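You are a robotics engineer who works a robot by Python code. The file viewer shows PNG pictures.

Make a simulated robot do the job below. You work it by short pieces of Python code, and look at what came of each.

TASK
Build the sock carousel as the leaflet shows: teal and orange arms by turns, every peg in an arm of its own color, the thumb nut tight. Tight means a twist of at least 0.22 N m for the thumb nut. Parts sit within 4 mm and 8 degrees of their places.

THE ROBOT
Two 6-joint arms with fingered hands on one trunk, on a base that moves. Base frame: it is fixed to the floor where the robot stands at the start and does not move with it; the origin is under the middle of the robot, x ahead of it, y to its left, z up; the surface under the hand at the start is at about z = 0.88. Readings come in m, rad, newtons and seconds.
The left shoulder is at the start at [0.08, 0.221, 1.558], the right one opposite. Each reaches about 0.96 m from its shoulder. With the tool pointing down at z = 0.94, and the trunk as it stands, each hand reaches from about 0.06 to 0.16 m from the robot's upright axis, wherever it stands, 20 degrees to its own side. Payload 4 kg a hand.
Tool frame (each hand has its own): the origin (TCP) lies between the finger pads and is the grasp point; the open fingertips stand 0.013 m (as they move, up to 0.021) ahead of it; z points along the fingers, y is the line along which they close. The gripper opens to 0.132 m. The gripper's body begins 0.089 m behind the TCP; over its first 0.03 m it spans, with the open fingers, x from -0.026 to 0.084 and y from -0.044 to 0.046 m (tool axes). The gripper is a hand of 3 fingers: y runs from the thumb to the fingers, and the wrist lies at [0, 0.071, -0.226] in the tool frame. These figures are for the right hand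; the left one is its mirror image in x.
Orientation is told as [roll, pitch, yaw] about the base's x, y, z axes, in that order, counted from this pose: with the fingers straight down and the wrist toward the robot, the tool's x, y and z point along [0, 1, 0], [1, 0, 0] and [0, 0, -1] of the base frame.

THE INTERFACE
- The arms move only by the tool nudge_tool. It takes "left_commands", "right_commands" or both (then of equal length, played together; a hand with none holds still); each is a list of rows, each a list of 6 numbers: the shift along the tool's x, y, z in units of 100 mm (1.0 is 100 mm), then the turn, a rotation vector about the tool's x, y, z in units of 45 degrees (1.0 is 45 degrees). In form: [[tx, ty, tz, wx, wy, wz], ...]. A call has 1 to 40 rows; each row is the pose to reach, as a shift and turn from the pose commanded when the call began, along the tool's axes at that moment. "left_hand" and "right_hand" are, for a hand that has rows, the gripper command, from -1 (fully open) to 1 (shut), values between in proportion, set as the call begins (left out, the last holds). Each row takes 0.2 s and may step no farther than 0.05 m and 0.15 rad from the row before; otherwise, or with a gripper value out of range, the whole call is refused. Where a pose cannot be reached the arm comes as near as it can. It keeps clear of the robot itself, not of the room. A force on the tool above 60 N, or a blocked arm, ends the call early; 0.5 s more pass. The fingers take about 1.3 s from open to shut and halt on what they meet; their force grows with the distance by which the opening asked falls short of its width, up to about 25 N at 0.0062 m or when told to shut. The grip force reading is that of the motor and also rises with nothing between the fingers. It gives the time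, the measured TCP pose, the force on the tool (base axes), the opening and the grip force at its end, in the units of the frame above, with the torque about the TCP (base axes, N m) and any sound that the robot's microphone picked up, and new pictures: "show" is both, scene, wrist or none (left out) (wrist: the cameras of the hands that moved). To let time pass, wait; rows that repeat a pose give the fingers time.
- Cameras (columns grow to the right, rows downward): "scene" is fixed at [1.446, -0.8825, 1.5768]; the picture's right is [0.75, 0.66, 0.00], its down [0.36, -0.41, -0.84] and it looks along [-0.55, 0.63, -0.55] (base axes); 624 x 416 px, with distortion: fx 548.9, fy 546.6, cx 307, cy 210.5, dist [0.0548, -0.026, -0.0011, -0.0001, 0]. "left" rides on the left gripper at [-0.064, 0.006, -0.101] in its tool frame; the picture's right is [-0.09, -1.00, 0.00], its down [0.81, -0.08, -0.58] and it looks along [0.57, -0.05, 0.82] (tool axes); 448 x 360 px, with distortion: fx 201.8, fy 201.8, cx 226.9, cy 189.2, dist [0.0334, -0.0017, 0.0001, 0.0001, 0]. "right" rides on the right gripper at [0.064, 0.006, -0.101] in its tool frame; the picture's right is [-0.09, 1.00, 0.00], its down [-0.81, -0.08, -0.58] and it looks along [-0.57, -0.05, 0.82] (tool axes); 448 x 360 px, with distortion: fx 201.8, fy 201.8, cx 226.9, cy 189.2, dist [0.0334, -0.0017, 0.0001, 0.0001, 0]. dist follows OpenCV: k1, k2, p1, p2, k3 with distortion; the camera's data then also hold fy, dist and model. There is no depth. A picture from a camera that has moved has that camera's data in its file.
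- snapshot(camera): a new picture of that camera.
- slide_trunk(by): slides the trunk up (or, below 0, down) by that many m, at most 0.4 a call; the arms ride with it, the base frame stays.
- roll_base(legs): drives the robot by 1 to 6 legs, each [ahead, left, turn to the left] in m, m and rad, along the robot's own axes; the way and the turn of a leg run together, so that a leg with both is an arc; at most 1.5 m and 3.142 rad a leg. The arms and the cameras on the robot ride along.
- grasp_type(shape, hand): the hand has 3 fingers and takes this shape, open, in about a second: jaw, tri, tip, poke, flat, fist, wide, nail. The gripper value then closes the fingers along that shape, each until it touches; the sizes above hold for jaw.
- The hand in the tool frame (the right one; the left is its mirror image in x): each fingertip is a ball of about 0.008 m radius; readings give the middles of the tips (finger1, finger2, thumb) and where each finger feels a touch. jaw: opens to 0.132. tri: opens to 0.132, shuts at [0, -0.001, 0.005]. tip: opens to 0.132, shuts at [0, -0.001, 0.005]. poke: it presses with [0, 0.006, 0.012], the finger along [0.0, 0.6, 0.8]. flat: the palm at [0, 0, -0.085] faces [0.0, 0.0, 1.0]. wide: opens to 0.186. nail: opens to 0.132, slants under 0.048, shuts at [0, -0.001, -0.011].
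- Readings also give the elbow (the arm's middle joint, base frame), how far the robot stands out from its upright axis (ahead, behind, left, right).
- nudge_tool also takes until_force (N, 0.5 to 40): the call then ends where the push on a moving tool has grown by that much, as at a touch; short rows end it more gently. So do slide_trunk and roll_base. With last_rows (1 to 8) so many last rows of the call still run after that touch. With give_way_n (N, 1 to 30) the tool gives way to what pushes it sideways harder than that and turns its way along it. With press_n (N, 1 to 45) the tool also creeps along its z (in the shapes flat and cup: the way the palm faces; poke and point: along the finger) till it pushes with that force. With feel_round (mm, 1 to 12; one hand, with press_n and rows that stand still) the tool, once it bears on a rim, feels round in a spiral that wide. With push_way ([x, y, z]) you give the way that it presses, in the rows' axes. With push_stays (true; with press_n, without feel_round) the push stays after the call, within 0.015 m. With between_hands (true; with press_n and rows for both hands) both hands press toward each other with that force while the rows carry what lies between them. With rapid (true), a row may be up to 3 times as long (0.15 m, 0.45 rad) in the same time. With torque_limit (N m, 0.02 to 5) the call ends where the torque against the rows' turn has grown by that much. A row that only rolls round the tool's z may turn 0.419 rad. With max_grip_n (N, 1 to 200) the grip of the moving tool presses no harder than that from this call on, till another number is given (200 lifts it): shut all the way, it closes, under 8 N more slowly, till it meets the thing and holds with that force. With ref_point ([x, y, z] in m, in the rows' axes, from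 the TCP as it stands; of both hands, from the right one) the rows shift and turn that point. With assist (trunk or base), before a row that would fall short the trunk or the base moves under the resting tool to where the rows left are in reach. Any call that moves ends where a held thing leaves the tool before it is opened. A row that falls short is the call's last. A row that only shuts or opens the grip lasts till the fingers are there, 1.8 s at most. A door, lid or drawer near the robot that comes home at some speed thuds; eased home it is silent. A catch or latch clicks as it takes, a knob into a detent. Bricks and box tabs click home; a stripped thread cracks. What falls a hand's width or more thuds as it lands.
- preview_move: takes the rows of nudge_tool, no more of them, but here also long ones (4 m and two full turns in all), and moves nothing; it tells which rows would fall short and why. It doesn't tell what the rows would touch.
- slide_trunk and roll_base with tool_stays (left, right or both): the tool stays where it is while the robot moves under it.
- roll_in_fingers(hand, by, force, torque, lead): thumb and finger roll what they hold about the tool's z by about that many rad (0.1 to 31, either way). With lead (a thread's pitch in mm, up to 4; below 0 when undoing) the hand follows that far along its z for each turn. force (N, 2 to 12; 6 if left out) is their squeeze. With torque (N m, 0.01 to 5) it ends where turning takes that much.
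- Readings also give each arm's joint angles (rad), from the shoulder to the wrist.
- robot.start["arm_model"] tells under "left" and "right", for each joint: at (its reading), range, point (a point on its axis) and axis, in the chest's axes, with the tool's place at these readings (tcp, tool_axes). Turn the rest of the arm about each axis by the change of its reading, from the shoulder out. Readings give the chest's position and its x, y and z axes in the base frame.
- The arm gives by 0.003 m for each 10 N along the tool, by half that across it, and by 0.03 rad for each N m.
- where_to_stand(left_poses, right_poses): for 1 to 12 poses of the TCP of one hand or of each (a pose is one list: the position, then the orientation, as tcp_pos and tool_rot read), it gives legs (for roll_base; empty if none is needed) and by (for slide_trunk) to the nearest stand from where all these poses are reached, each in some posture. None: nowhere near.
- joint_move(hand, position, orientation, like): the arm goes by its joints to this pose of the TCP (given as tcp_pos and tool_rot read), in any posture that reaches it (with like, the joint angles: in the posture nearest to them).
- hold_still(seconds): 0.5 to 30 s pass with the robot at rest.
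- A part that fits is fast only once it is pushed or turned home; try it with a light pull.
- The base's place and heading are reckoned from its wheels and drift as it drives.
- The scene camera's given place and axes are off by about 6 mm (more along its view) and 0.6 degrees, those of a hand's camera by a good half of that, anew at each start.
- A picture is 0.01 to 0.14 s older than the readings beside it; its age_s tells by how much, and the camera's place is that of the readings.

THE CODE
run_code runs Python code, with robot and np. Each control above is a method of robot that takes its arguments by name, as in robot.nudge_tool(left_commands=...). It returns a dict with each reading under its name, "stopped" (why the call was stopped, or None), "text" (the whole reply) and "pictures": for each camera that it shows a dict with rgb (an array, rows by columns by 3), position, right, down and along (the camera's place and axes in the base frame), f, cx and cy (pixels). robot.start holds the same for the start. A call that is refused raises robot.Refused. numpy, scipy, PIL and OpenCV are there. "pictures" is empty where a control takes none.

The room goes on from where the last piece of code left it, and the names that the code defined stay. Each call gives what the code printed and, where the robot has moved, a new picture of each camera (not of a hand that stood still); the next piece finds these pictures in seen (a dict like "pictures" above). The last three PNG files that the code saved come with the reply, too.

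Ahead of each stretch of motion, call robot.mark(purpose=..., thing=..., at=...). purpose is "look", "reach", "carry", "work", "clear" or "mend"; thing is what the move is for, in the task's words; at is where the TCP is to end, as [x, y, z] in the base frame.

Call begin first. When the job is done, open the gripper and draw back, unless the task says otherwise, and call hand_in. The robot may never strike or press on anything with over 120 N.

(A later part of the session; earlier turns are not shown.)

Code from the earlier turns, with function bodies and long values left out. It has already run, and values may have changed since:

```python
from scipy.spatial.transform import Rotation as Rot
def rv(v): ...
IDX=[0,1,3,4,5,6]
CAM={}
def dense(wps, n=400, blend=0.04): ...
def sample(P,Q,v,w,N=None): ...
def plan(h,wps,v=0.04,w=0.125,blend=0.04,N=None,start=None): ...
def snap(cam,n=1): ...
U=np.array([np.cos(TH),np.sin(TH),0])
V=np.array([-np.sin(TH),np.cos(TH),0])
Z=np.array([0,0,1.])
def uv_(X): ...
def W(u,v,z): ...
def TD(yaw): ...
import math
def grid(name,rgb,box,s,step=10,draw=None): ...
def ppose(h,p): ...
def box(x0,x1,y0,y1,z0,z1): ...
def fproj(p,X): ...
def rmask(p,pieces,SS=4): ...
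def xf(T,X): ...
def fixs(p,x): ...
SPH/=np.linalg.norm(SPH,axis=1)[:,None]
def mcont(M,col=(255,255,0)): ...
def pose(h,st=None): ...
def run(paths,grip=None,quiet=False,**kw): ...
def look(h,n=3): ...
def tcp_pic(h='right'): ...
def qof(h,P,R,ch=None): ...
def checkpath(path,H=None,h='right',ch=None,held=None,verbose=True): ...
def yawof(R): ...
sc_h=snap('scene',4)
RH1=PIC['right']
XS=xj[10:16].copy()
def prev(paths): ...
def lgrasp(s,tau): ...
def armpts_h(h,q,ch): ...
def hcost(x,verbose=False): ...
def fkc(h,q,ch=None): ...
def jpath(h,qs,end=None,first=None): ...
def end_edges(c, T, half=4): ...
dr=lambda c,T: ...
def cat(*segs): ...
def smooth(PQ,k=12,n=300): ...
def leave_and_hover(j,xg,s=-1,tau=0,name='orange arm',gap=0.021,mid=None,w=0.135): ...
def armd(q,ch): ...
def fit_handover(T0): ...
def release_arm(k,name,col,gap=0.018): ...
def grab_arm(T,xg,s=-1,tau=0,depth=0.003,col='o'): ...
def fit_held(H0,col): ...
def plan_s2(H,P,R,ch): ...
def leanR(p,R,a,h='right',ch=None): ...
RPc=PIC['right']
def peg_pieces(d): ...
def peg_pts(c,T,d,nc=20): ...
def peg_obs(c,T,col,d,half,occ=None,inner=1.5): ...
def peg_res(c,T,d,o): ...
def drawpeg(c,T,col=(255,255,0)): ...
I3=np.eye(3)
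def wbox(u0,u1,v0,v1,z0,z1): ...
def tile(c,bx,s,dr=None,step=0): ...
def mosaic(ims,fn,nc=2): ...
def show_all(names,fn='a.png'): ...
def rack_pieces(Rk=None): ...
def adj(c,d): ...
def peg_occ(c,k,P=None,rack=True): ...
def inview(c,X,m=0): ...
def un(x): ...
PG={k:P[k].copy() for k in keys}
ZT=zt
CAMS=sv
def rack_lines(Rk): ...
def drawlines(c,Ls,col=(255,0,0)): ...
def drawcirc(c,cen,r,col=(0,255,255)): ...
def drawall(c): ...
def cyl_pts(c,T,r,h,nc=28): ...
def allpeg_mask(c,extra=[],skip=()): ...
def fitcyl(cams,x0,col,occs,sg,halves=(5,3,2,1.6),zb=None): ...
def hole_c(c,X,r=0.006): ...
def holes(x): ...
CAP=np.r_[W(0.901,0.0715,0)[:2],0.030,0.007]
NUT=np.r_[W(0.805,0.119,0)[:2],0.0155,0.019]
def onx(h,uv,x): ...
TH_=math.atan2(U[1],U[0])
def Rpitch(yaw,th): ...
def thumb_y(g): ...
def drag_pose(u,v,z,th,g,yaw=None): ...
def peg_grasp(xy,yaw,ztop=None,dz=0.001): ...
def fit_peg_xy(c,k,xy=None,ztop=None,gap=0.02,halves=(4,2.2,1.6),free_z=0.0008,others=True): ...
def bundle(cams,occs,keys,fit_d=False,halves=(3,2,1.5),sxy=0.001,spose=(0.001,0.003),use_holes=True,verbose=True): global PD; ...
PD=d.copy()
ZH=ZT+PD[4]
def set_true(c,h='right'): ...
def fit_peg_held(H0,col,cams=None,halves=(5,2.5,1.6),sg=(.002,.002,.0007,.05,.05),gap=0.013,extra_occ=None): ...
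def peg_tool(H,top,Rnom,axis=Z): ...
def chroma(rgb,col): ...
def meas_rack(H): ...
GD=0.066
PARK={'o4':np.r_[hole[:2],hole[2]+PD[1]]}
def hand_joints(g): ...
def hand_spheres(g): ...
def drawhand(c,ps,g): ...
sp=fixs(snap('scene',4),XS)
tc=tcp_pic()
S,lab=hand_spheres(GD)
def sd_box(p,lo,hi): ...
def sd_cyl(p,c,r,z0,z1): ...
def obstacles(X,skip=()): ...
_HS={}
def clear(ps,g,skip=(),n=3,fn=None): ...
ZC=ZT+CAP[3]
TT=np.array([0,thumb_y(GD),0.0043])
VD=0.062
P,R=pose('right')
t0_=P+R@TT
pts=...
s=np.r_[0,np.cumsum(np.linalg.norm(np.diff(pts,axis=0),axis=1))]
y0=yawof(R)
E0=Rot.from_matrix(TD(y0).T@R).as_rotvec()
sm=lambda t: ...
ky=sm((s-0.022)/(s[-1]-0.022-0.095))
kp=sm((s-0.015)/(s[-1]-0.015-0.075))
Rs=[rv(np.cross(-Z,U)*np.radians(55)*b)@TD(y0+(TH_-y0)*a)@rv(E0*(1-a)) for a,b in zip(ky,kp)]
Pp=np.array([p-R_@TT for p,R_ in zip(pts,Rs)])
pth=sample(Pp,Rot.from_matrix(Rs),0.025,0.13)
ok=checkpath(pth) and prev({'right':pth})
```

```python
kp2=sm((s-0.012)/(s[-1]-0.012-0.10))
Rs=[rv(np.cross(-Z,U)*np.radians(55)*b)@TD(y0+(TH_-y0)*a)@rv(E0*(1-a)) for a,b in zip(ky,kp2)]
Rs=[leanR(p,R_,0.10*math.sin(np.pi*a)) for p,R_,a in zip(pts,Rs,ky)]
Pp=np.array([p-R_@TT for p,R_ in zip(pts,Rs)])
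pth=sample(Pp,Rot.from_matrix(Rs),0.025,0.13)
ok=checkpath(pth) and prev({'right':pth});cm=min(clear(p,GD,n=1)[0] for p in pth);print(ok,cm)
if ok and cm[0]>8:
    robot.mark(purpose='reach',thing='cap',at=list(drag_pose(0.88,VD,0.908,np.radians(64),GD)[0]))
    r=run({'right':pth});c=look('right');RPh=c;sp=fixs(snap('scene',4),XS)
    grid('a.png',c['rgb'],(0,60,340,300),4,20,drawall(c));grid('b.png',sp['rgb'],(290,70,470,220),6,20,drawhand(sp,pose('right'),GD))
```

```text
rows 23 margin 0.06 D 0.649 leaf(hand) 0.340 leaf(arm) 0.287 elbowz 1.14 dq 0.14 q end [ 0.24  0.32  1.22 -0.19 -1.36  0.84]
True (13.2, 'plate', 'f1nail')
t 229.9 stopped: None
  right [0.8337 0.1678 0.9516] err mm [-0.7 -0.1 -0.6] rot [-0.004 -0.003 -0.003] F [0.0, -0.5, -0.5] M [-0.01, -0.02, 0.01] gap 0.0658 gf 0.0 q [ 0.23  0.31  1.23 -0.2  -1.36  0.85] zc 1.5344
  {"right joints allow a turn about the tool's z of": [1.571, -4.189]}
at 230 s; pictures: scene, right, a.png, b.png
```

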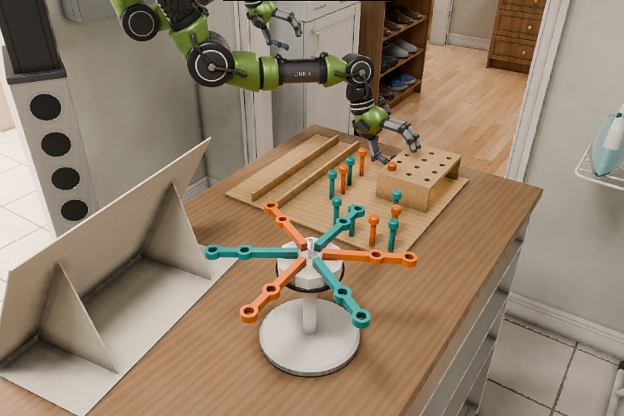

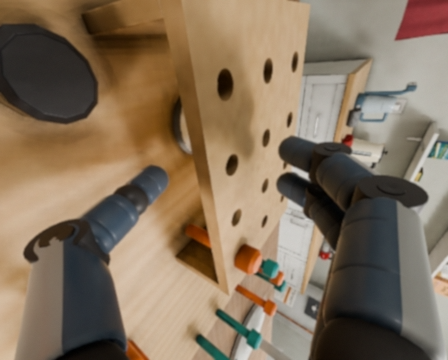

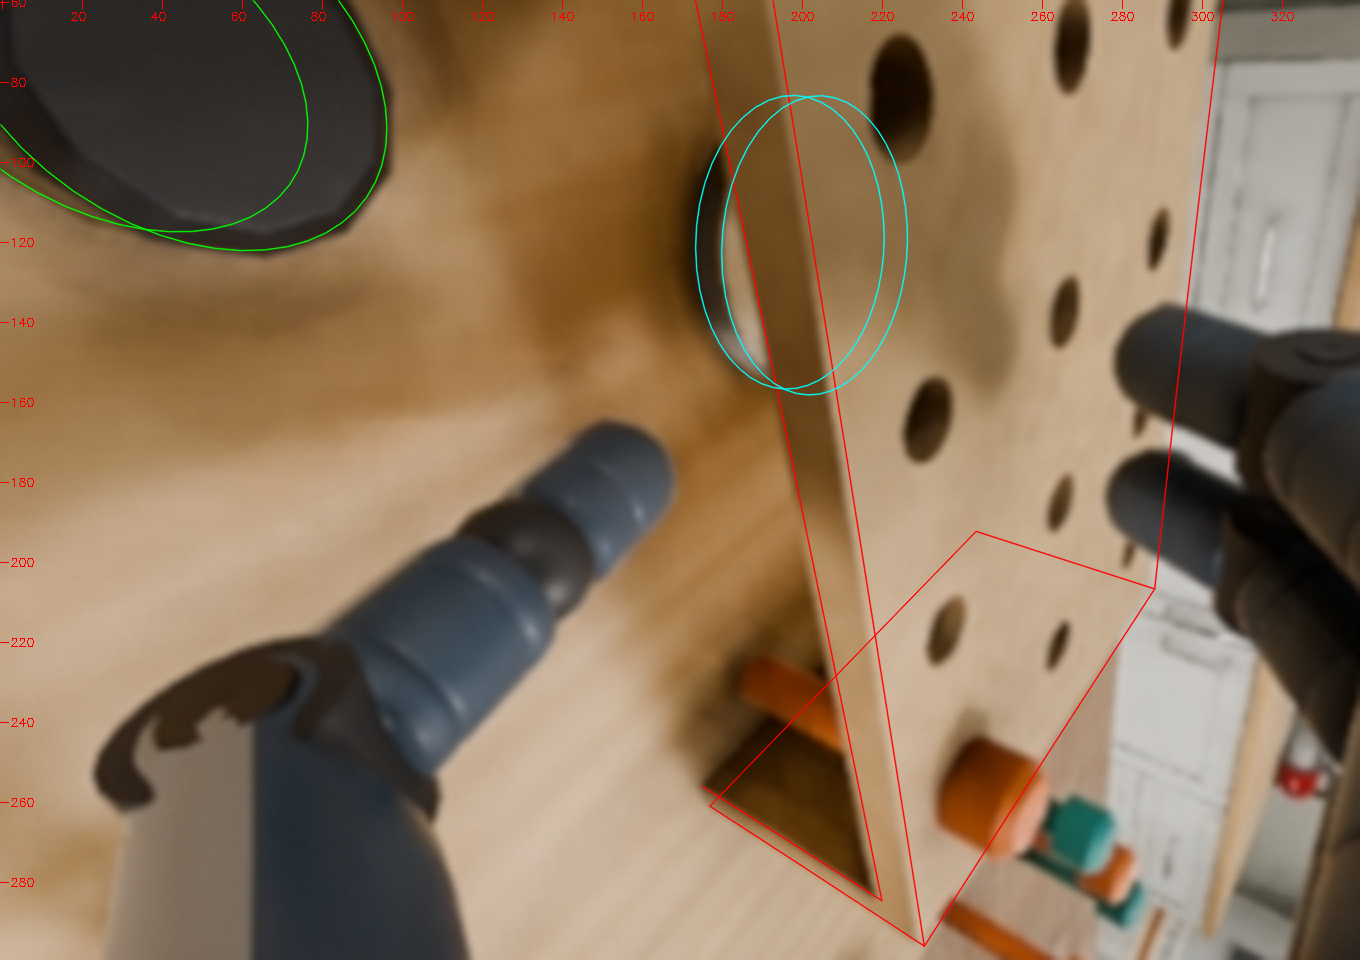

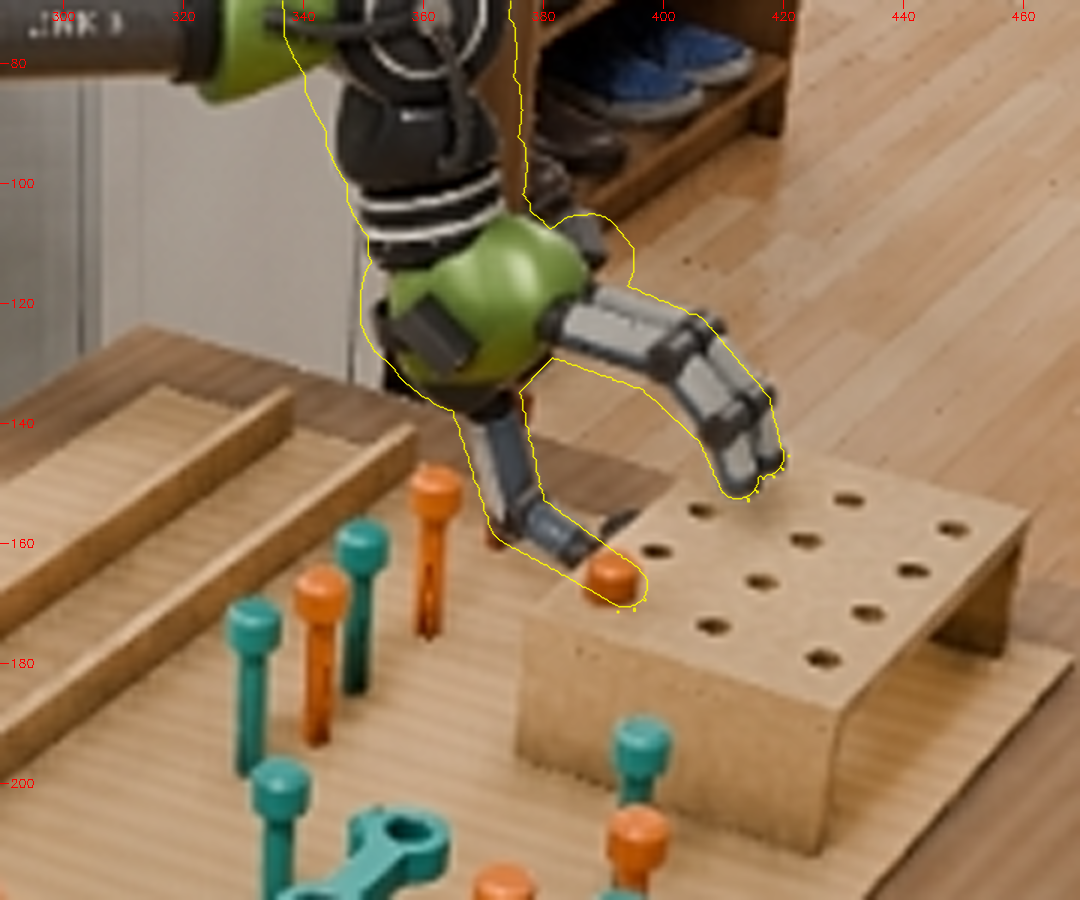

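```python
VD=0.063
wps=[drag_pose(0.85,VD,0.9145,np.radians(58),GD),drag_pose(0.87,VD,0.914,np.radians(62.5),GD),drag_pose(0.882,VD,0.9135,np.radians(65),GD)]
pth=plan('right',wps,v=0.008,blend=0.01)+[drag_pose(0.882,VD,z,np.radians(65),GD) for z in (0.9115,0.9095,0.9078,0.9062,0.9048)]
print([clear(p,GD,skip=('cap','tray'),n=1)[0] for p in pth])
if checkpath(pth) and prev({'right':pth}):
    r=run({'right':pth},until_force=1.5);P,R=pose('right');print('thumb',uv_(P+R@np.array(r['right_fingertips'][2])),r['right_fingertips'])
    c=look('right');sp=fixs(snap('scene',4),XS)
    grid('a.png',c['rgb'],(0,60,340,300),4,20,drawall(c));grid('b.png',sp['rgb'],(290,70,470,220),5,20)
```

```text
[(19.3, 'plate', 'f12'), (18.8, 'plate', 'thumb2'), (16.3, 'plate', 'thumb1'), (14.3, 'plate', 'thumb1'), (12.9, 'plate', 'thumb1'), (11.3, 'plate', 'thumb0'), (7.1, 'plate', 'thumb0'), (5.3, 'plate', 'thumb0'), (6.0, 'plate', 'thumb0'), (6.9, 'plate', 'thumb0'), (7.7, 'plate', 'thumb0'), (8.6, 'plate', 'thumb0'), (9.3, 'plate', 'thumb0')]
rows 13 margin 0.66 D 0.664 leaf(hand) 0.474 leaf(arm) 0.303 elbowz 1.10 dq 0.04 q end [ 0.26  0.38  1.02 -0.34 -1.11  0.9 ]
t 233.4 stopped: None
  right [0.8819 0.1752 0.9459] err mm [0.8 0.4 0.8] rot [0.001 0.003 0.001] F [0.9, 0.4, 0.6] M [-0.01, -0.01, -0.01] gap 0.0658 gf 0.0 q [ 0.26  0.38  1.03 -0.34 -1.11  0.9 ] zc 1.5344
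  {"right joints allow a turn about the tool's z of": [2.967, -1.222]}
thumb [0.8828 0.0631 0.906 ] [[0.0123, 0.0412, 0.0057], [-0.0127, 0.0409, 0.0051], [-0.0002, -0.0421, 0.0042]]
at 233 s; pictures: scene, right, a.png, b.png
```

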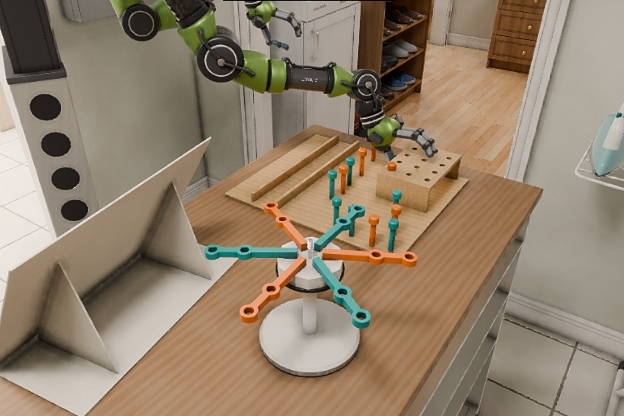

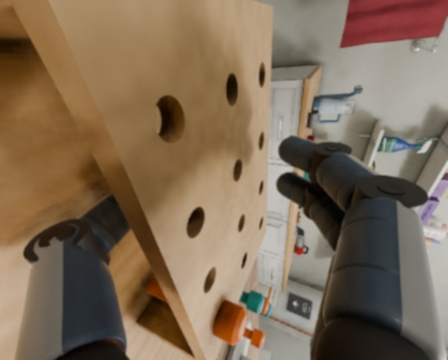

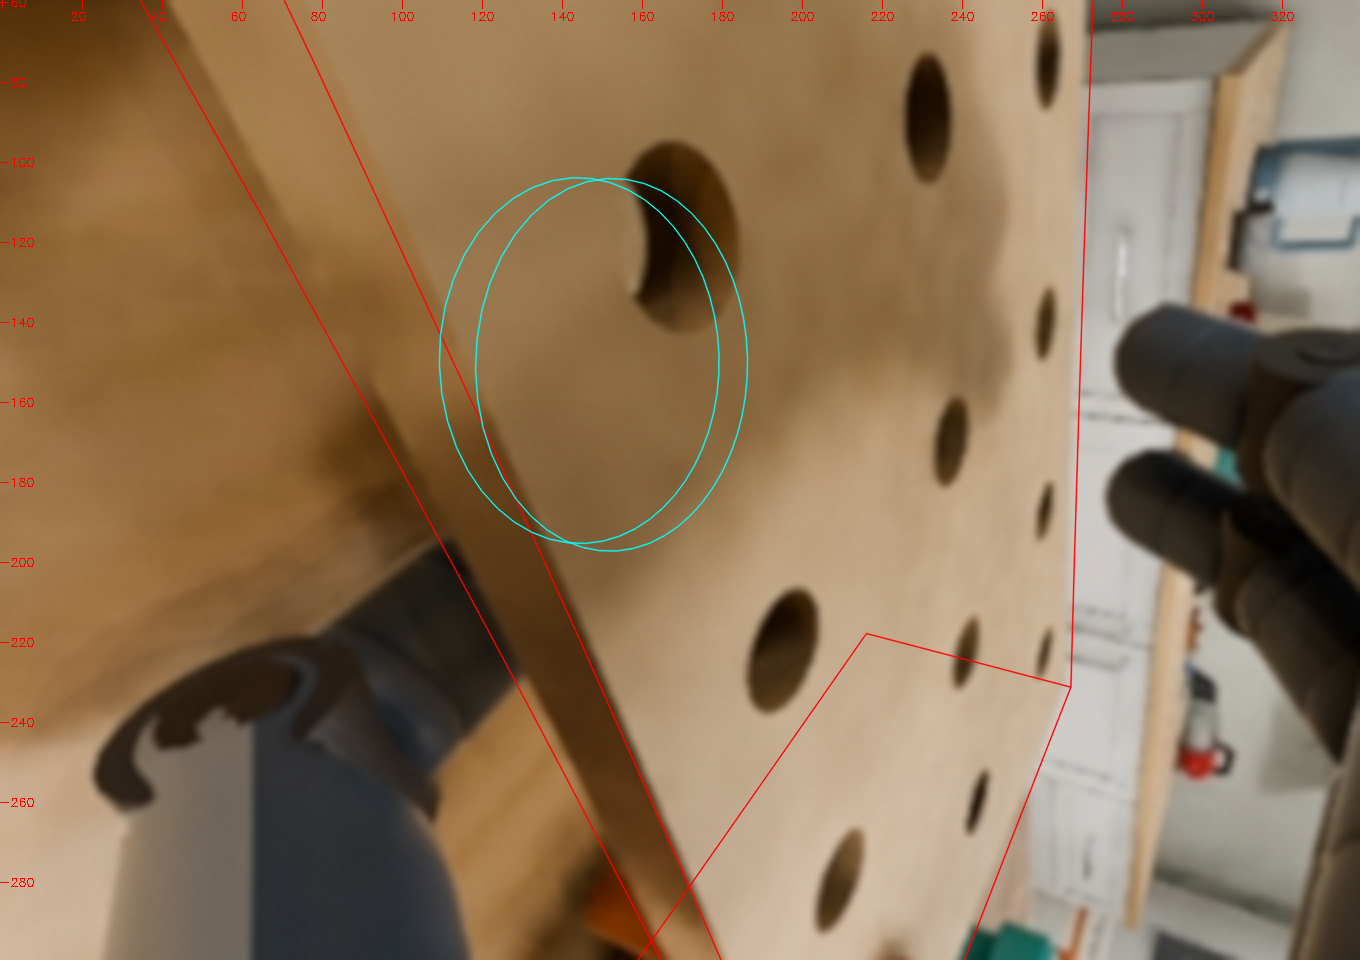

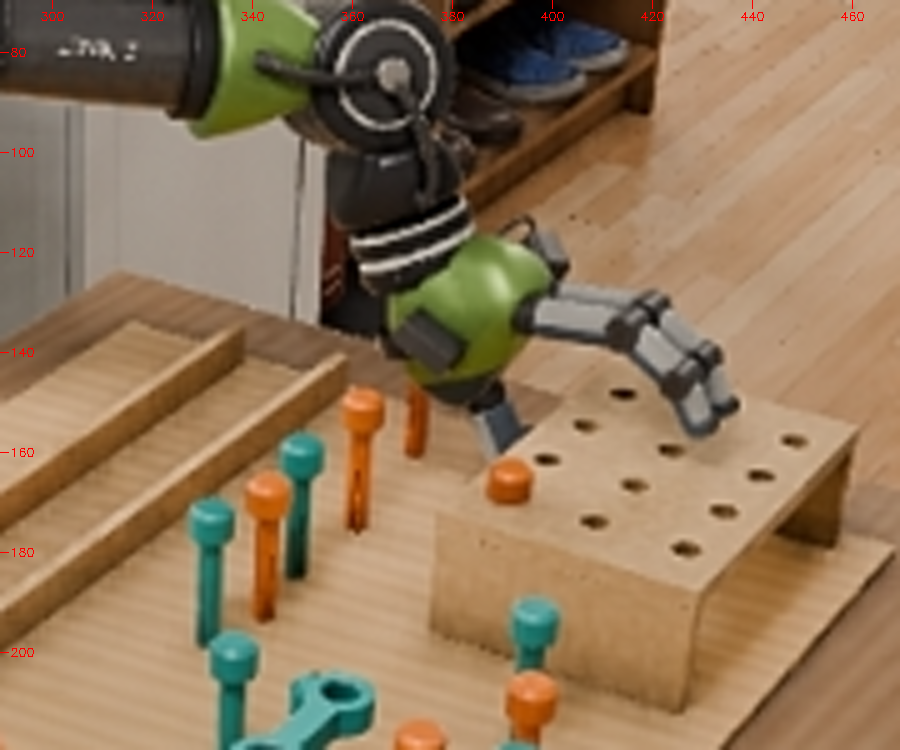

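```python
P,R=pose('right');t_=P+R@TT;u_,v_,z_=uv_(t_)
robot.mark(purpose='work',thing='cap',at=list(drag_pose(0.785,VD,0.906,np.radians(55),GD)[0]))
def off(ps0,ps1,ps):return ps1[0]+(ps[0]-ps0[0]),ps1[1]@ps0[1].T@ps[1]
b0=drag_pose(u_,v_,z_,np.radians(65),GD)
pth=[(P,R)]*5+[off(b0,drag_pose(u_-d_,v_,z_,np.radians(65-d_*200),GD),(P,R)) for d_ in (0.001,0.003,0.006,0.009,0.012,0.016,0.020)]
r=run({'right':pth},press_n=3,push_way=[float(v) for v in R.T@-Z]);P,R=pose('right');print('thumb',uv_(P+R@np.array(r['right_fingertips'][2])),r['right_fingertips'])
if r.get('right_touch') and r['right_touch'][2]:print('touch',uv_(P+R@np.array(r['right_touch'][2])))
c=look('right');grid('a.png',c['rgb'],(0,60,340,300),4,20,drawall(c))
```

```text
t 236.4 stopped: None
  right [0.8651 0.1733 0.9415] err mm [ 0.3  0.3 -3.4] rot [-0.002 -0.005 -0.002] F [-0.2, 0.3, -0.3] M [-0.01, 0.01, -0.03] gap 0.0689 gf 0.0 q [ 0.25  0.36  1.09 -0.28 -1.19  0.88] zc 1.5343
  {"right joints allow a turn about the tool's z of": [1.571, -1.571]}
thumb [0.862  0.0628 0.9002] [[0.0123, 0.0412, 0.0057], [-0.0127, 0.0409, 0.0051], [-0.0007, -0.0448, 0.0042]]
at 236 s; pictures: scene, right, a.png
```

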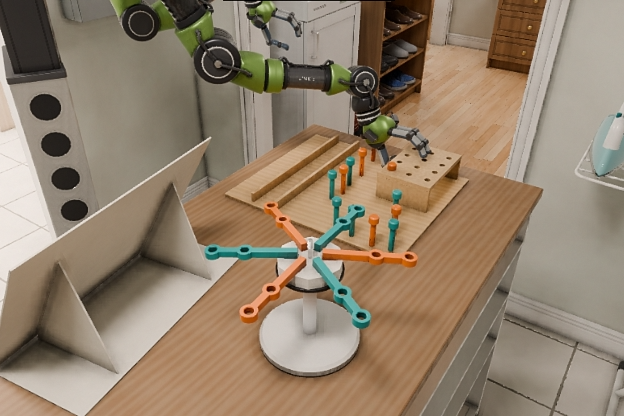

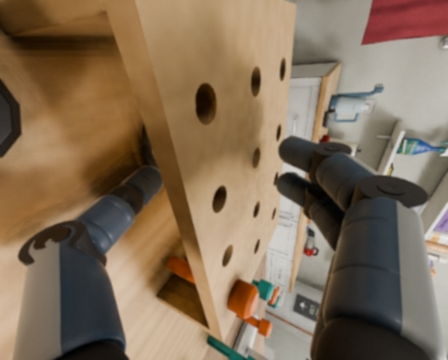

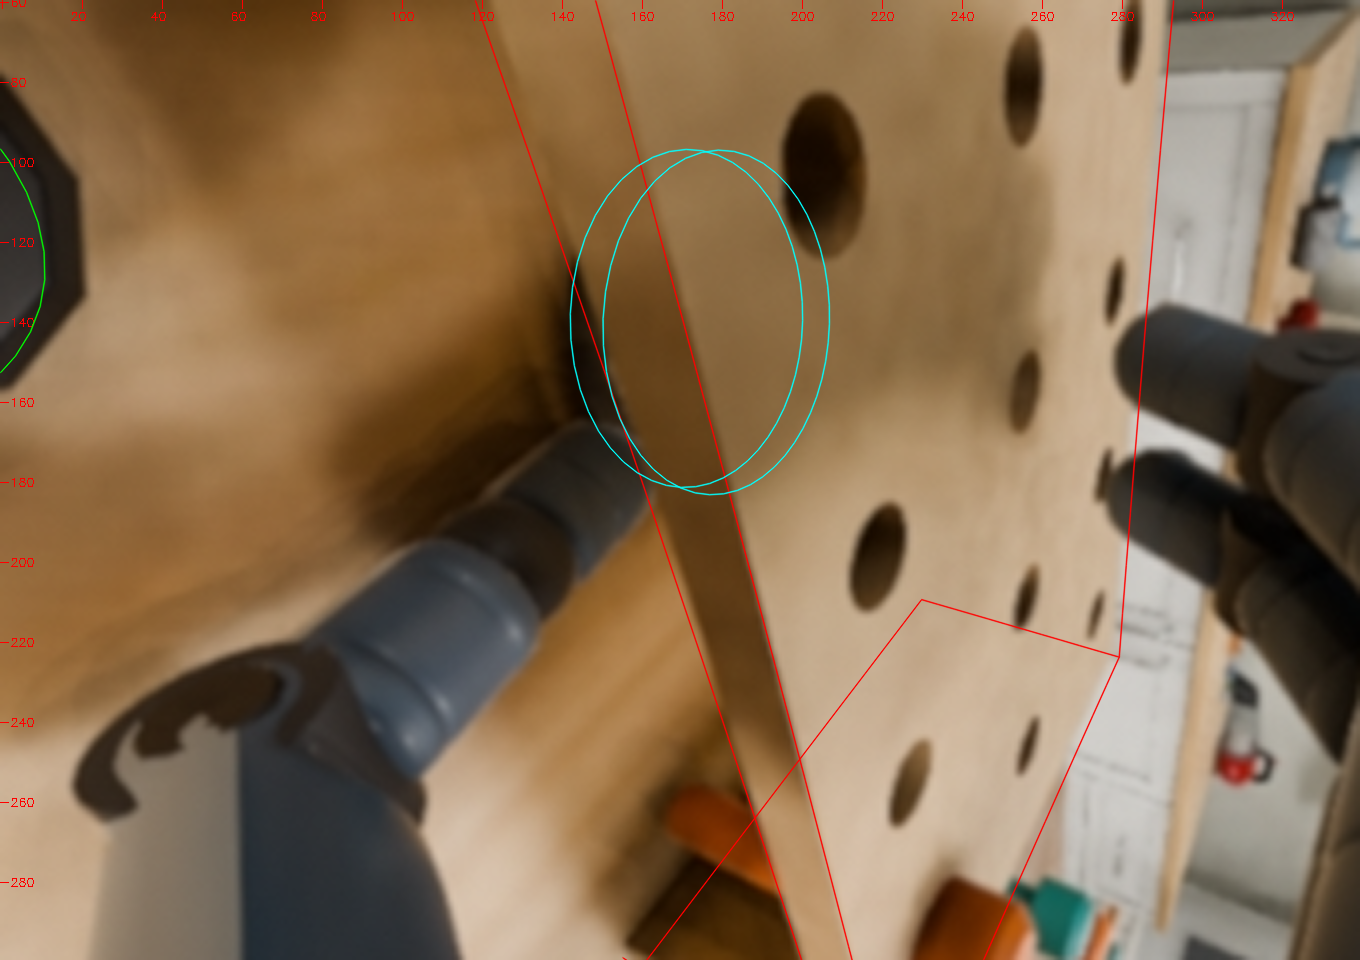

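```python
print(r['text'][:1500])
TT=np.array(r['right_fingertips'][2]);TT[0]=0
def dp(u,v,z,th):R=Rpitch(TH_,np.radians(th));return W(u,v,z)-R@TT,R
VD=0.062
robot.mark(purpose='mend',thing='cap',at=list(dp(0.888,VD,0.906,70)[0]))
pth=plan('right',[dp(0.860,VD,0.9105,62),dp(0.875,VD,0.9105,66),dp(0.888,VD,0.910,70)],v=0.006,blend=0.004)+[dp(0.888,VD,z,70) for z in (0.908,0.9065,0.905,0.9035,0.902)]
print([clear(p,0.069,skip=('tray',),n=1)[0] for p in pth]);print(clear(pth[-3],0.069,n=6))
```

```text
clock: 236.4
left_tcp_pos: [0.2665, 0.3827, 1.08]
left_tool_rot: [0.179, -0.854, 0.403]
left_ft_force: [-0.7, 0.1, 0.0]
left_moment: [0.01, 0.0, -0.03]
left_finger_gap: 0.0456
left_gripper_force: 0.1
left_shape: jaw
left_fingertips: [[-0.012, 0.0301, 0.0044], [0.0124, 0.0302, 0.0044], [-0.0003, -0.0325, 0.0043]]
left_joint angles: [-0.044, 0.143, 0.0, 1.866, -0.003, -1.805, -0.606]
left_elbow: [0.0293, 0.0002, 1.1685]
right_tcp_pos: [0.8651, 0.173, 0.9425]
right_tool_rot: [-0.003, -1.068, 0.127]
right_ft_force: [-0.2, 0.3, -0.3]
right_moment: [-0.01, 0.01, -0.03]
right_finger_gap: 0.0689
right_gripper_force: 0.0
right_shape: jaw
right_fingertips: [[0.0123, 0.0412, 0.0057], [-0.0127, 0.0409, 0.0051], [-0.0007, -0.0448, 0.0042]]
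right_joint angles: [0.248, 0.356, 0.0, 1.086, -0.284, -1.192, 0.88]
right_elbow: [0.5007, -0.1196, 1.197]
right joints allow a turn about the tool's z of: [1.571, -1.571]
trunk travel left (down, up): [-0.787, 0.053]
robot x, y, heading: [0.1655, -0.2391, 1.179]
stands out: [0.683, 0.29, 0.295, 0.526]
chest position: [0.1679, -0.2359, 1.5343]
chest axes: [[0.3828, 0.9238, -0.0028], [-0.9238, 0.3829, 0.0005], [0.0015, 0.0024, 1.0]]
[(0.9, 'cap', 'thumbnail'), (2.7, 'cap', 'thumbnail'), (6.6, 'cap', 'thumbnail'), (3.0, 'cap', 'thumbnail'), (2.8, 'cap', 'thumbnail'), (2.7, 'cap', 'thumbnail'), (2.6, 'cap', 'thumbnail'), (2.5, 'cap', 'thumbnail'), (0.5, 'cap', 'thumbnail'), (-1.0, 'cap', 'thumbnail'), (-2.5, 'cap', 'thumbnail'), (-3.8, 'cap', 'thumbnail'), (-4.3, 'cap', 'thumb2')]
[(-2.5, 'cap', 'thumbnail'), (4.5, 'tray', 'thumbnail'), (7.5, 'plate', 'thumb0'), (7.9, 'o2', 'palm'), (10.0, 'o3', 'palm'), (32.7, 'wall', 'cam')]
at 236 s; pictures: none, as the robot has not moved
```

```python
def thumbinfo(r):
    P,R=pose('right');ft=np.array(r['right_fingertips'][2]);print('thumb',uv_(P+R@ft),ft,'F uvz',uv_(np.array(r.get('right_mean force',r['right_ft_force']))))
    if r.get('right_touch') and r['right_touch'][2]:
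        o=np.array(r['right_touch'][2])-ft;print('touch',uv_(P+R@np.array(r['right_touch'][2])),'offset uvz mm',uv_(R@o)*1000,'norm',np.linalg.norm(o).round(4))
r=run({'right':pth},until_force=1.5);thumbinfo(r)
P,R=pose('right')
r=run({'right':[(P,R)]*5},press_n=3,push_way=[float(v) for v in R.T@-Z],push_stays=True);thumbinfo(r)
```

```text
t 239.3 stopped: None
  right [0.8836 0.1747 0.9458] err mm [-0.9  0.4  0.3] rot [ 0.007  0.002 -0.001] F [-1.0, -0.4, 0.6] M [0.02, 0.0, -0.01] gap 0.0658 gf 0.0 q [ 0.24  0.36  1.01 -0.43 -1.03  0.97] zc 1.5344
  {'right_touch': [None, None, [-0.0003, -0.0514, 0.0071]], "right joints allow a turn about the tool's z of": [2.618, -1.047]}
thumb [0.8871 0.0635 0.9056] [ 0.0006 -0.0417  0.0031] F uvz [-1.0422 -0.2715  0.6   ]
touch [0.8876 0.0626 0.8951] offset uvz mm [  0.4  -0.8 -10.5] norm 0.0105
t 240.5 stopped: None
  right [0.8839 0.1747 0.9454] err mm [ 0.2  0.1 -0.5] rot [-0.001 -0.001 -0.   ] F [0.5, -1.0, 3.2] M [-0.08, 0.03, 0.0] gap 0.0645 gf 0.0 q [ 0.24  0.36  1.   -0.43 -1.02  0.98] zc 1.5347
  {'left_mean force': [0.02, 0.07, 0.14], 'right_mean force': [-0.29, -0.42, 1.77], 'right_still pressing with': 3, 'right_touch': [None, None, [0.0005, -0.0492, 0.0057]], "right joints allow a turn about the tool's z of": [1.396, -1.047]}
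thumb [0.8887 0.0629 0.9057] [ 0.0001 -0.0407  0.0041] F uvz [-0.3404 -0.3803  1.77  ]
touch [0.8873 0.0634 0.8972] offset uvz mm [-1.4  0.5 -8.5] norm 0.0087
at 241 s; pictures: scene, right
```

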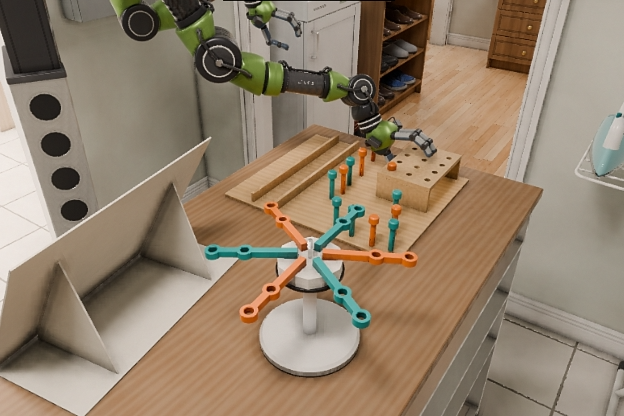

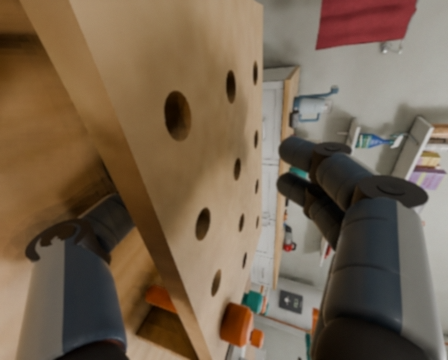

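```python
P,R=pose('right');pw=[float(v) for v in R.T@-Z]
pth=[(P,R)]*3+[(P-U*d_,R) for d_ in (0.001,0.002,0.0035,0.005,0.0065,0.008,0.009)]+[(P-U*0.009,R)]*3
r=run({'right':pth},press_n=6,push_way=pw,push_stays=True);thumbinfo(r)
c=look('right');grid('a.png',c['rgb'],(0,60,340,300),4,20,drawall(c))
```

```text
t 243.3 stopped: None
  right [0.8745 0.1753 0.9472] err mm [-0.4  1.7  1.8] rot [ 0.004 -0.002  0.001] F [0.6, -0.7, 6.6] M [-0.01, 0.03, 0.02] gap 0.0656 gf 0.1 q [ 0.23  0.35  1.02 -0.44 -1.03  0.99] zc 1.5347
  {'left_mean force': [-0.24, 0.06, 0.14], 'right_mean force': [1.64, -0.2, 7.0], 'right_still pressing with': 6, 'right_touch': [None, None, [-0.0003, -0.0504, 0.0066]], "right joints allow a turn about the tool's z of": [2.618, -1.047]}
thumb [0.8779 0.065  0.9065] [ 0.0003 -0.0422  0.0029] F uvz [ 1.602 -0.404  7.   ]
touch [0.8786 0.0645 0.8976] offset uvz mm [ 0.7 -0.5 -9. ] norm 0.009
at 244 s; pictures: scene, right, a.png
```

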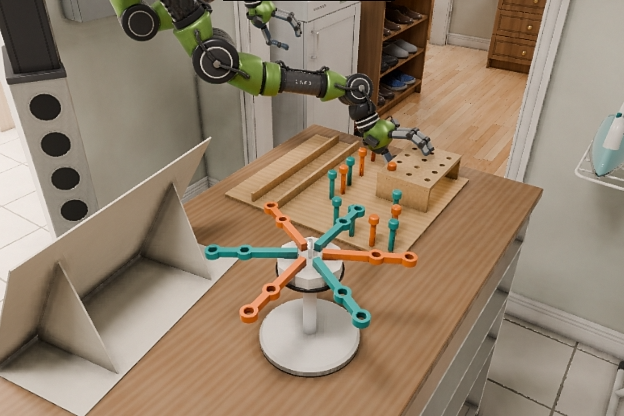

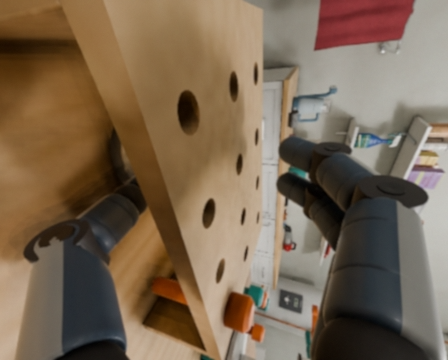

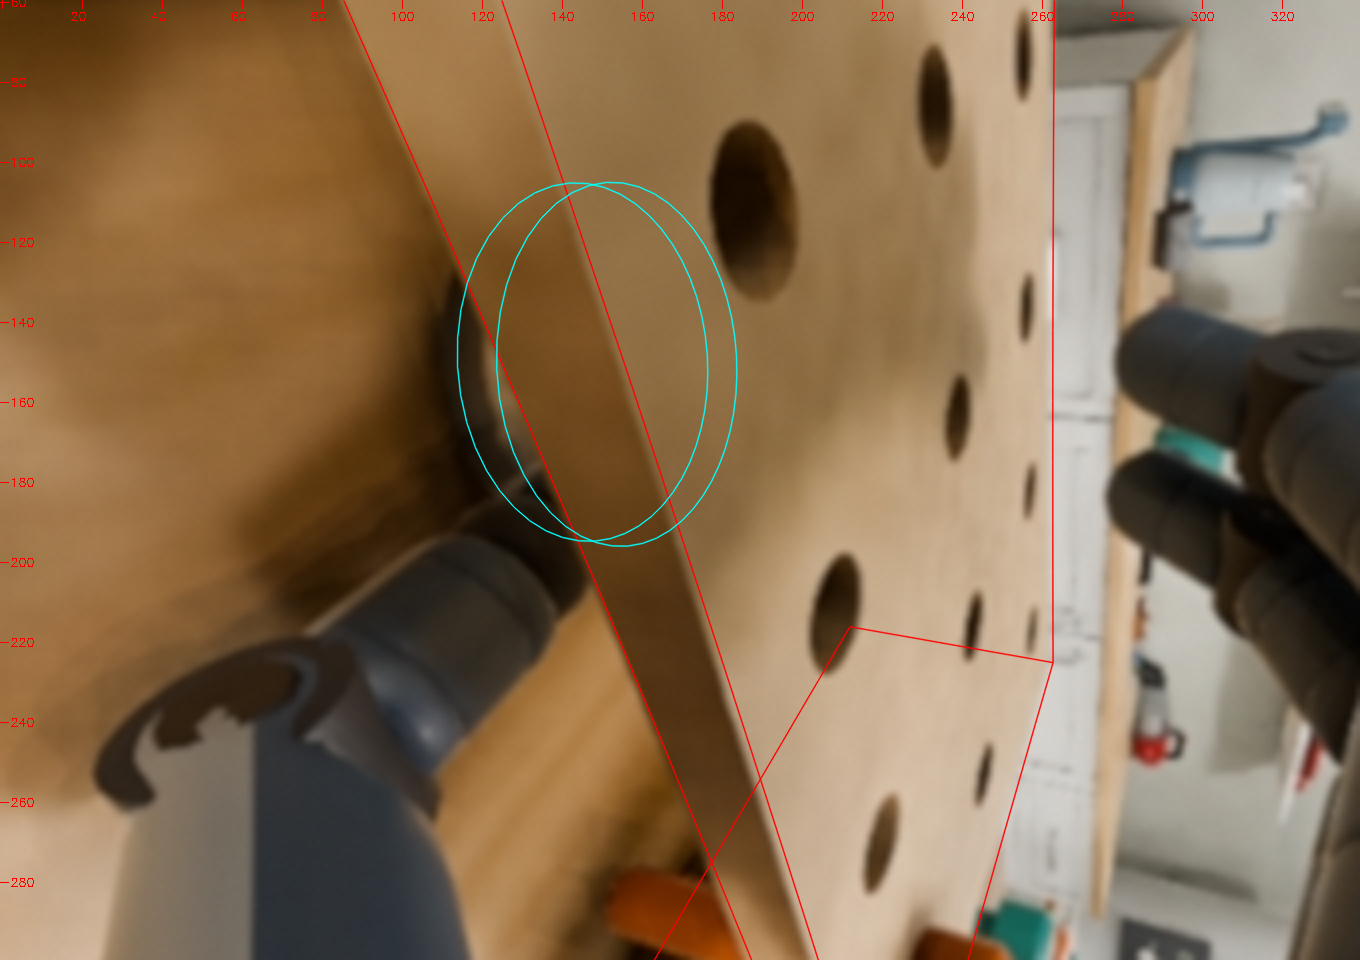

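```python
sp=fixs(snap('scene',6),XS);SPn=sp;psn=pose('right')
ps0=ppose('right',RPc);psh=ppose('right',RH1)
def wire(c,ps,b,col=(255,255,0),Rb=I3,cen=np.zeros(3)):
    X=xf(ps,box(*b)@Rb.T+cen);return [(fproj(c,X[[i,j]]),col) for i in range(8) for j in range(i) if bin(i^j).count('1')==1]
bx=(-0.046,-0.028,-0.010,0.010,-0.135,-0.10)
t_,C_=CAM['right'];print(t_)
def ov(c,ps):return wire(c,ps,bx)+wire(c,ps,(-0.0125,0.0125,-0.0125,0.0125,-0.026,-0.001),(0,255,255),C_,t_)
mosaic([tile(sp,(335,110,405,170),11,ov(sp,psn),10),tile(CAMS['S'],(262,155,372,225),7,ov(CAMS['S'],ps0),10),tile(CAMS['S1'],(290,140,400,230),7,ov(CAMS['S1'],psh),10),tile(fixs(sc_h,XS),(270,130,400,230),6,ov(fixs(sc_h,XS),psh),10)],'a.png')
```

```text
[ 0.0622  0.0085 -0.1006]
at 244 s; pictures: a.png
```

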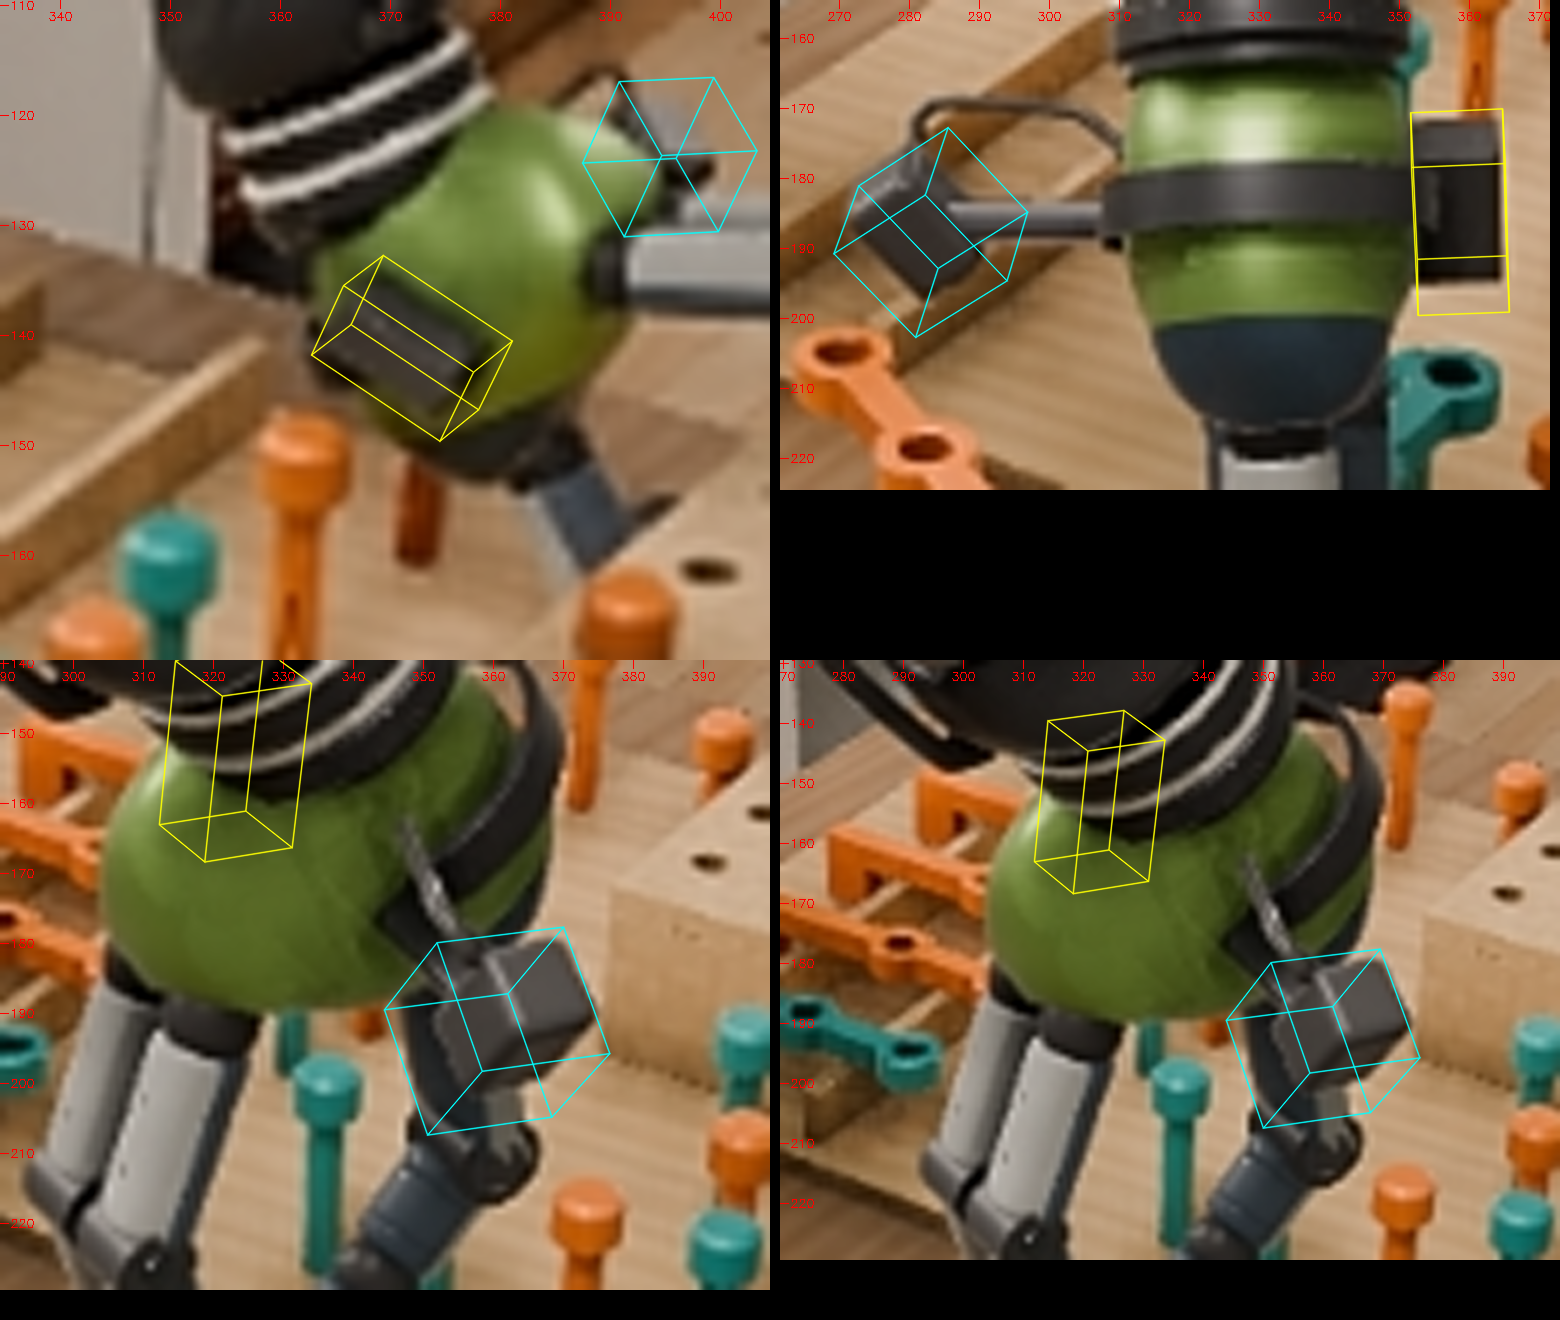

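```python
_hs0=hand_spheres
def hand_spheres(g):
    S,lab=_hs0(g);keep=[i for i,l in enumerate(lab) if l not in('palm','cam','box')];S=list(S[keep]);lab=[lab[i] for i in keep]
    for z,r_ in((-0.112,0.027),(-0.12,0.029),(-0.135,0.028)):
        for y in(-0.018,0,0.018):S.append([0,y,z,r_]);lab.append('palm')
    for z in(-0.110,-0.119,-0.128):
        for x in(-0.031,-0.039):S.append([x,0,z,0.009]);lab.append('box')
    S+=[[0.068,0.007,-0.11,0.016],[0.05,0.003,-0.116,0.005],[0.04,0.003,-0.118,0.005]];lab+=['cam']*3
    return np.array(S,float),lab
_HS.clear();CAP[3]=0.0053
TT=np.array([0,-0.0422,0.004]);VD=0.061
P,R=pose('right');print(uv_(P+R@TT))
pth=plan('right',[dp(0.878,0.063,0.9115,70),dp(0.888,VD,0.9105,73.5),dp(0.899,VD,0.910,75.5)],v=0.005,blend=0.003)+[dp(0.899,VD,z,75.5) for z in (0.9085,0.907,0.9055,0.904)]
for p in pth:print(clear(p,GD,n=5))
for u in (0.89,0.88,0.87,0.86,0.85,0.84):print(u,clear(dp(u,VD,0.906,75.5),GD,skip=('cap','tray'),n=3))
```

```text
[0.8788 0.0645 0.9064]
[(1.2, 'cap', 'thumbnail'), (6.5, 'tray', 'thumbnail'), (7.1, 'o3', 'palm'), (9.4, 'o2', 'palm'), (15.5, 'plate', 'thumb0')]
[(4.4, 'cap', 'thumbnail'), (8.8, 'o3', 'palm'), (9.5, 'o2', 'palm'), (9.7, 'tray', 'thumbnail'), (13.7, 'plate', 'thumb0')]
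[(4.2, 'cap', 'thumbnail'), (8.0, 'tray', 'thumb0'), (8.3, 'o2', 'palm'), (8.8, 'o3', 'palm'), (11.5, 'plate', 'thumb0')]
[(3.7, 'cap', 'thumb2'), (6.0, 'tray', 'thumb0'), (6.6, 'o2', 'palm'), (9.0, 'plate', 'thumb0'), (9.4, 'o3', 'palm')]
[(2.7, 'cap', 'thumb1'), (4.9, 'tray', 'thumb0'), (6.6, 'o2', 'palm'), (6.6, 'plate', 'thumb0'), (10.5, 'o3', 'palm')]
[(2.0, 'cap', 'thumb1'), (4.2, 'tray', 'thumb0'), (4.6, 'plate', 'thumb0'), (6.8, 'o2', 'palm'), (11.5, 'o3', 'palm')]
[(1.7, 'cap', 'thumb1'), (3.7, 'plate', 'thumb0'), (3.9, 'tray', 'thumb0'), (7.1, 'o2', 'palm'), (12.0, 'o3', 'palm')]
[(0.2, 'cap', 'thumb1'), (2.4, 'tray', 'thumb0'), (4.7, 'plate', 'thumb0'), (6.9, 'o2', 'palm'), (11.9, 'o3', 'palm')]
[(-1.3, 'cap', 'thumb1'), (0.9, 'tray', 'thumb0'), (5.7, 'plate', 'thumb0'), (6.8, 'o2', 'palm'), (11.8, 'o3', 'palm')]
[(-2.8, 'cap', 'thumb1'), (-0.6, 'tray', 'thumb0'), (6.8, 'o2', 'palm'), (6.8, 'plate', 'thumb0'), (11.8, 'o3', 'palm')]
[(-4.3, 'cap', 'thumb1'), (-2.1, 'tray', 'thumb0'), (6.8, 'o2', 'palm'), (7.6, 'plate', 'thumb0'), (11.8, 'o3', 'palm')]
0.89 [(5.4, 'o2', 'palm'), (8.0, 'o3', 'palm'), (13.3, 'plate', 'thumb0')]
0.88 [(4.9, 'o2', 'palm'), (5.6, 'o3', 'palm'), (21.0, 'plate', 'thumb0')]
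0.87 [(2.7, 'o2', 'box'), (5.4, 'o3', 'palm'), (22.8, 'plate', 'f12')]
0.86 [(2.6, 'o2', 'box'), (4.2, 'o3', 'palm'), (22.8, 'plate', 'f12')]
0.85 [(2.6, 'o2', 'box'), (5.3, 'o3', 'palm'), (22.8, 'plate', 'f12')]
0.84 [(5.9, 'o2', 'box'), (7.4, 'o3', 'cam'), (22.8, 'plate', 'f12')]
at 244 s; pictures: none, as the robot has not moved
```

```python
P,R=pose('right')
r=run({'right':[(P+Z*0.003,R),(P+Z*0.006,R)]});thumbinfo(r)
pth=plan('right',[dp(0.888,VD,0.9105,73.5),dp(0.899,VD,0.910,75.5)],v=0.005,blend=0.003)+[dp(0.899,VD,z,75.5) for z in (0.9085,0.907,0.9055,0.904)]
r=run({'right':pth},until_force=1.5);thumbinfo(r)
P,R=pose('right');pw=[float(v) for v in R.T@-Z]
if abs(uv_(P+R@TT)[0]-0.899)<0.004:
    r=run({'right':[(P,R)]*5},press_n=3.5,push_way=pw,push_stays=True);thumbinfo(r)
c=look('right');grid('a.png',c['rgb'],(0,60,340,300),3,20,drawall(c))
```

```text
t 244.6 stopped: None
  right [0.8748 0.1753 0.9507] err mm [ 0.4  0.1 -2.8] rot [-0.002  0.002 -0.001] F [1.8, 0.6, 2.7] M [-0.01, -0.03, 0.02] gap 0.0712 gf 0.1 q [ 0.23  0.34  1.05 -0.43 -1.05  0.98] zc 1.5347
  {'right_touch': [None, None, [-0.0004, -0.0542, 0.0068]], "right joints allow a turn about the tool's z of": [2.793, -1.222]}
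thumb [0.8785 0.0651 0.9059] [ 0.0005 -0.0459  0.0047] F uvz [1.861  0.3697 2.7   ]
touch [0.8777 0.0643 0.8974] offset uvz mm [-0.9 -0.8 -8.5] norm 0.0086
t 246.9 stopped: stopped in row 9 (right hand): the force on the tool changed by as much as was asked; the commanded pose now lies on the row's line, as far along as the tool got
  right [0.8916 0.1735 0.9502] err mm [ 0.7 -0.6  4.3] rot [-0.006 -0.001 -0.001] F [0.6, 0.4, 1.3] M [-0.01, -0.01, 0.01] gap 0.065 gf 0.1 q [ 0.24  0.36  0.96 -0.55 -0.95  1.06] zc 1.5341
  {'right_touch': [None, None, [0.001, -0.0576, -0.0151]], "right joints allow a turn about the tool's z of": [2.269, -0.873], 'stopped in row 9 (right hand)': "the force on the tool changed by as much as was asked; the commanded pose now lies on the row's line, as far along as the tool got"}
thumb [0.8999 0.0601 0.9084] [ 0.     -0.0421  0.0042] F uvz [0.6454 0.3216 1.3   ]
touch [0.8773 0.0611 0.8982] offset uvz mm [-22.6   1.  -10.2] norm 0.0248
t 248.3 stopped: None
  right [0.8904 0.1722 0.9483] err mm [-1.3 -1.3 -1.9] rot [-0.001  0.003 -0.002] F [-1.3, 0.8, 4.0] M [-0.02, 0.14, 0.03] gap 0.0646 gf 0.1 q [ 0.24  0.37  0.95 -0.55 -0.94  1.06] zc 1.5353
  {'left_mean force': [-0.08, -0.1, -0.11], 'right_mean force': [-0.53, -0.15, 2.67], 'right_still pressing with': 3.5, 'right_touch': [None, None, [0.001, -0.0579, -0.0144]], "right joints allow a turn about the tool's z of": [2.269, -0.873]}
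thumb [0.8985 0.0594 0.9078] [ 0.0004 -0.0408  0.004 ] F uvz [-0.5446 -0.0824  2.67  ]
touch [0.8764 0.06   0.8959] offset uvz mm [-22.1   0.6 -11.9] norm 0.0251
at 248 s; pictures: scene, right, a.png
```

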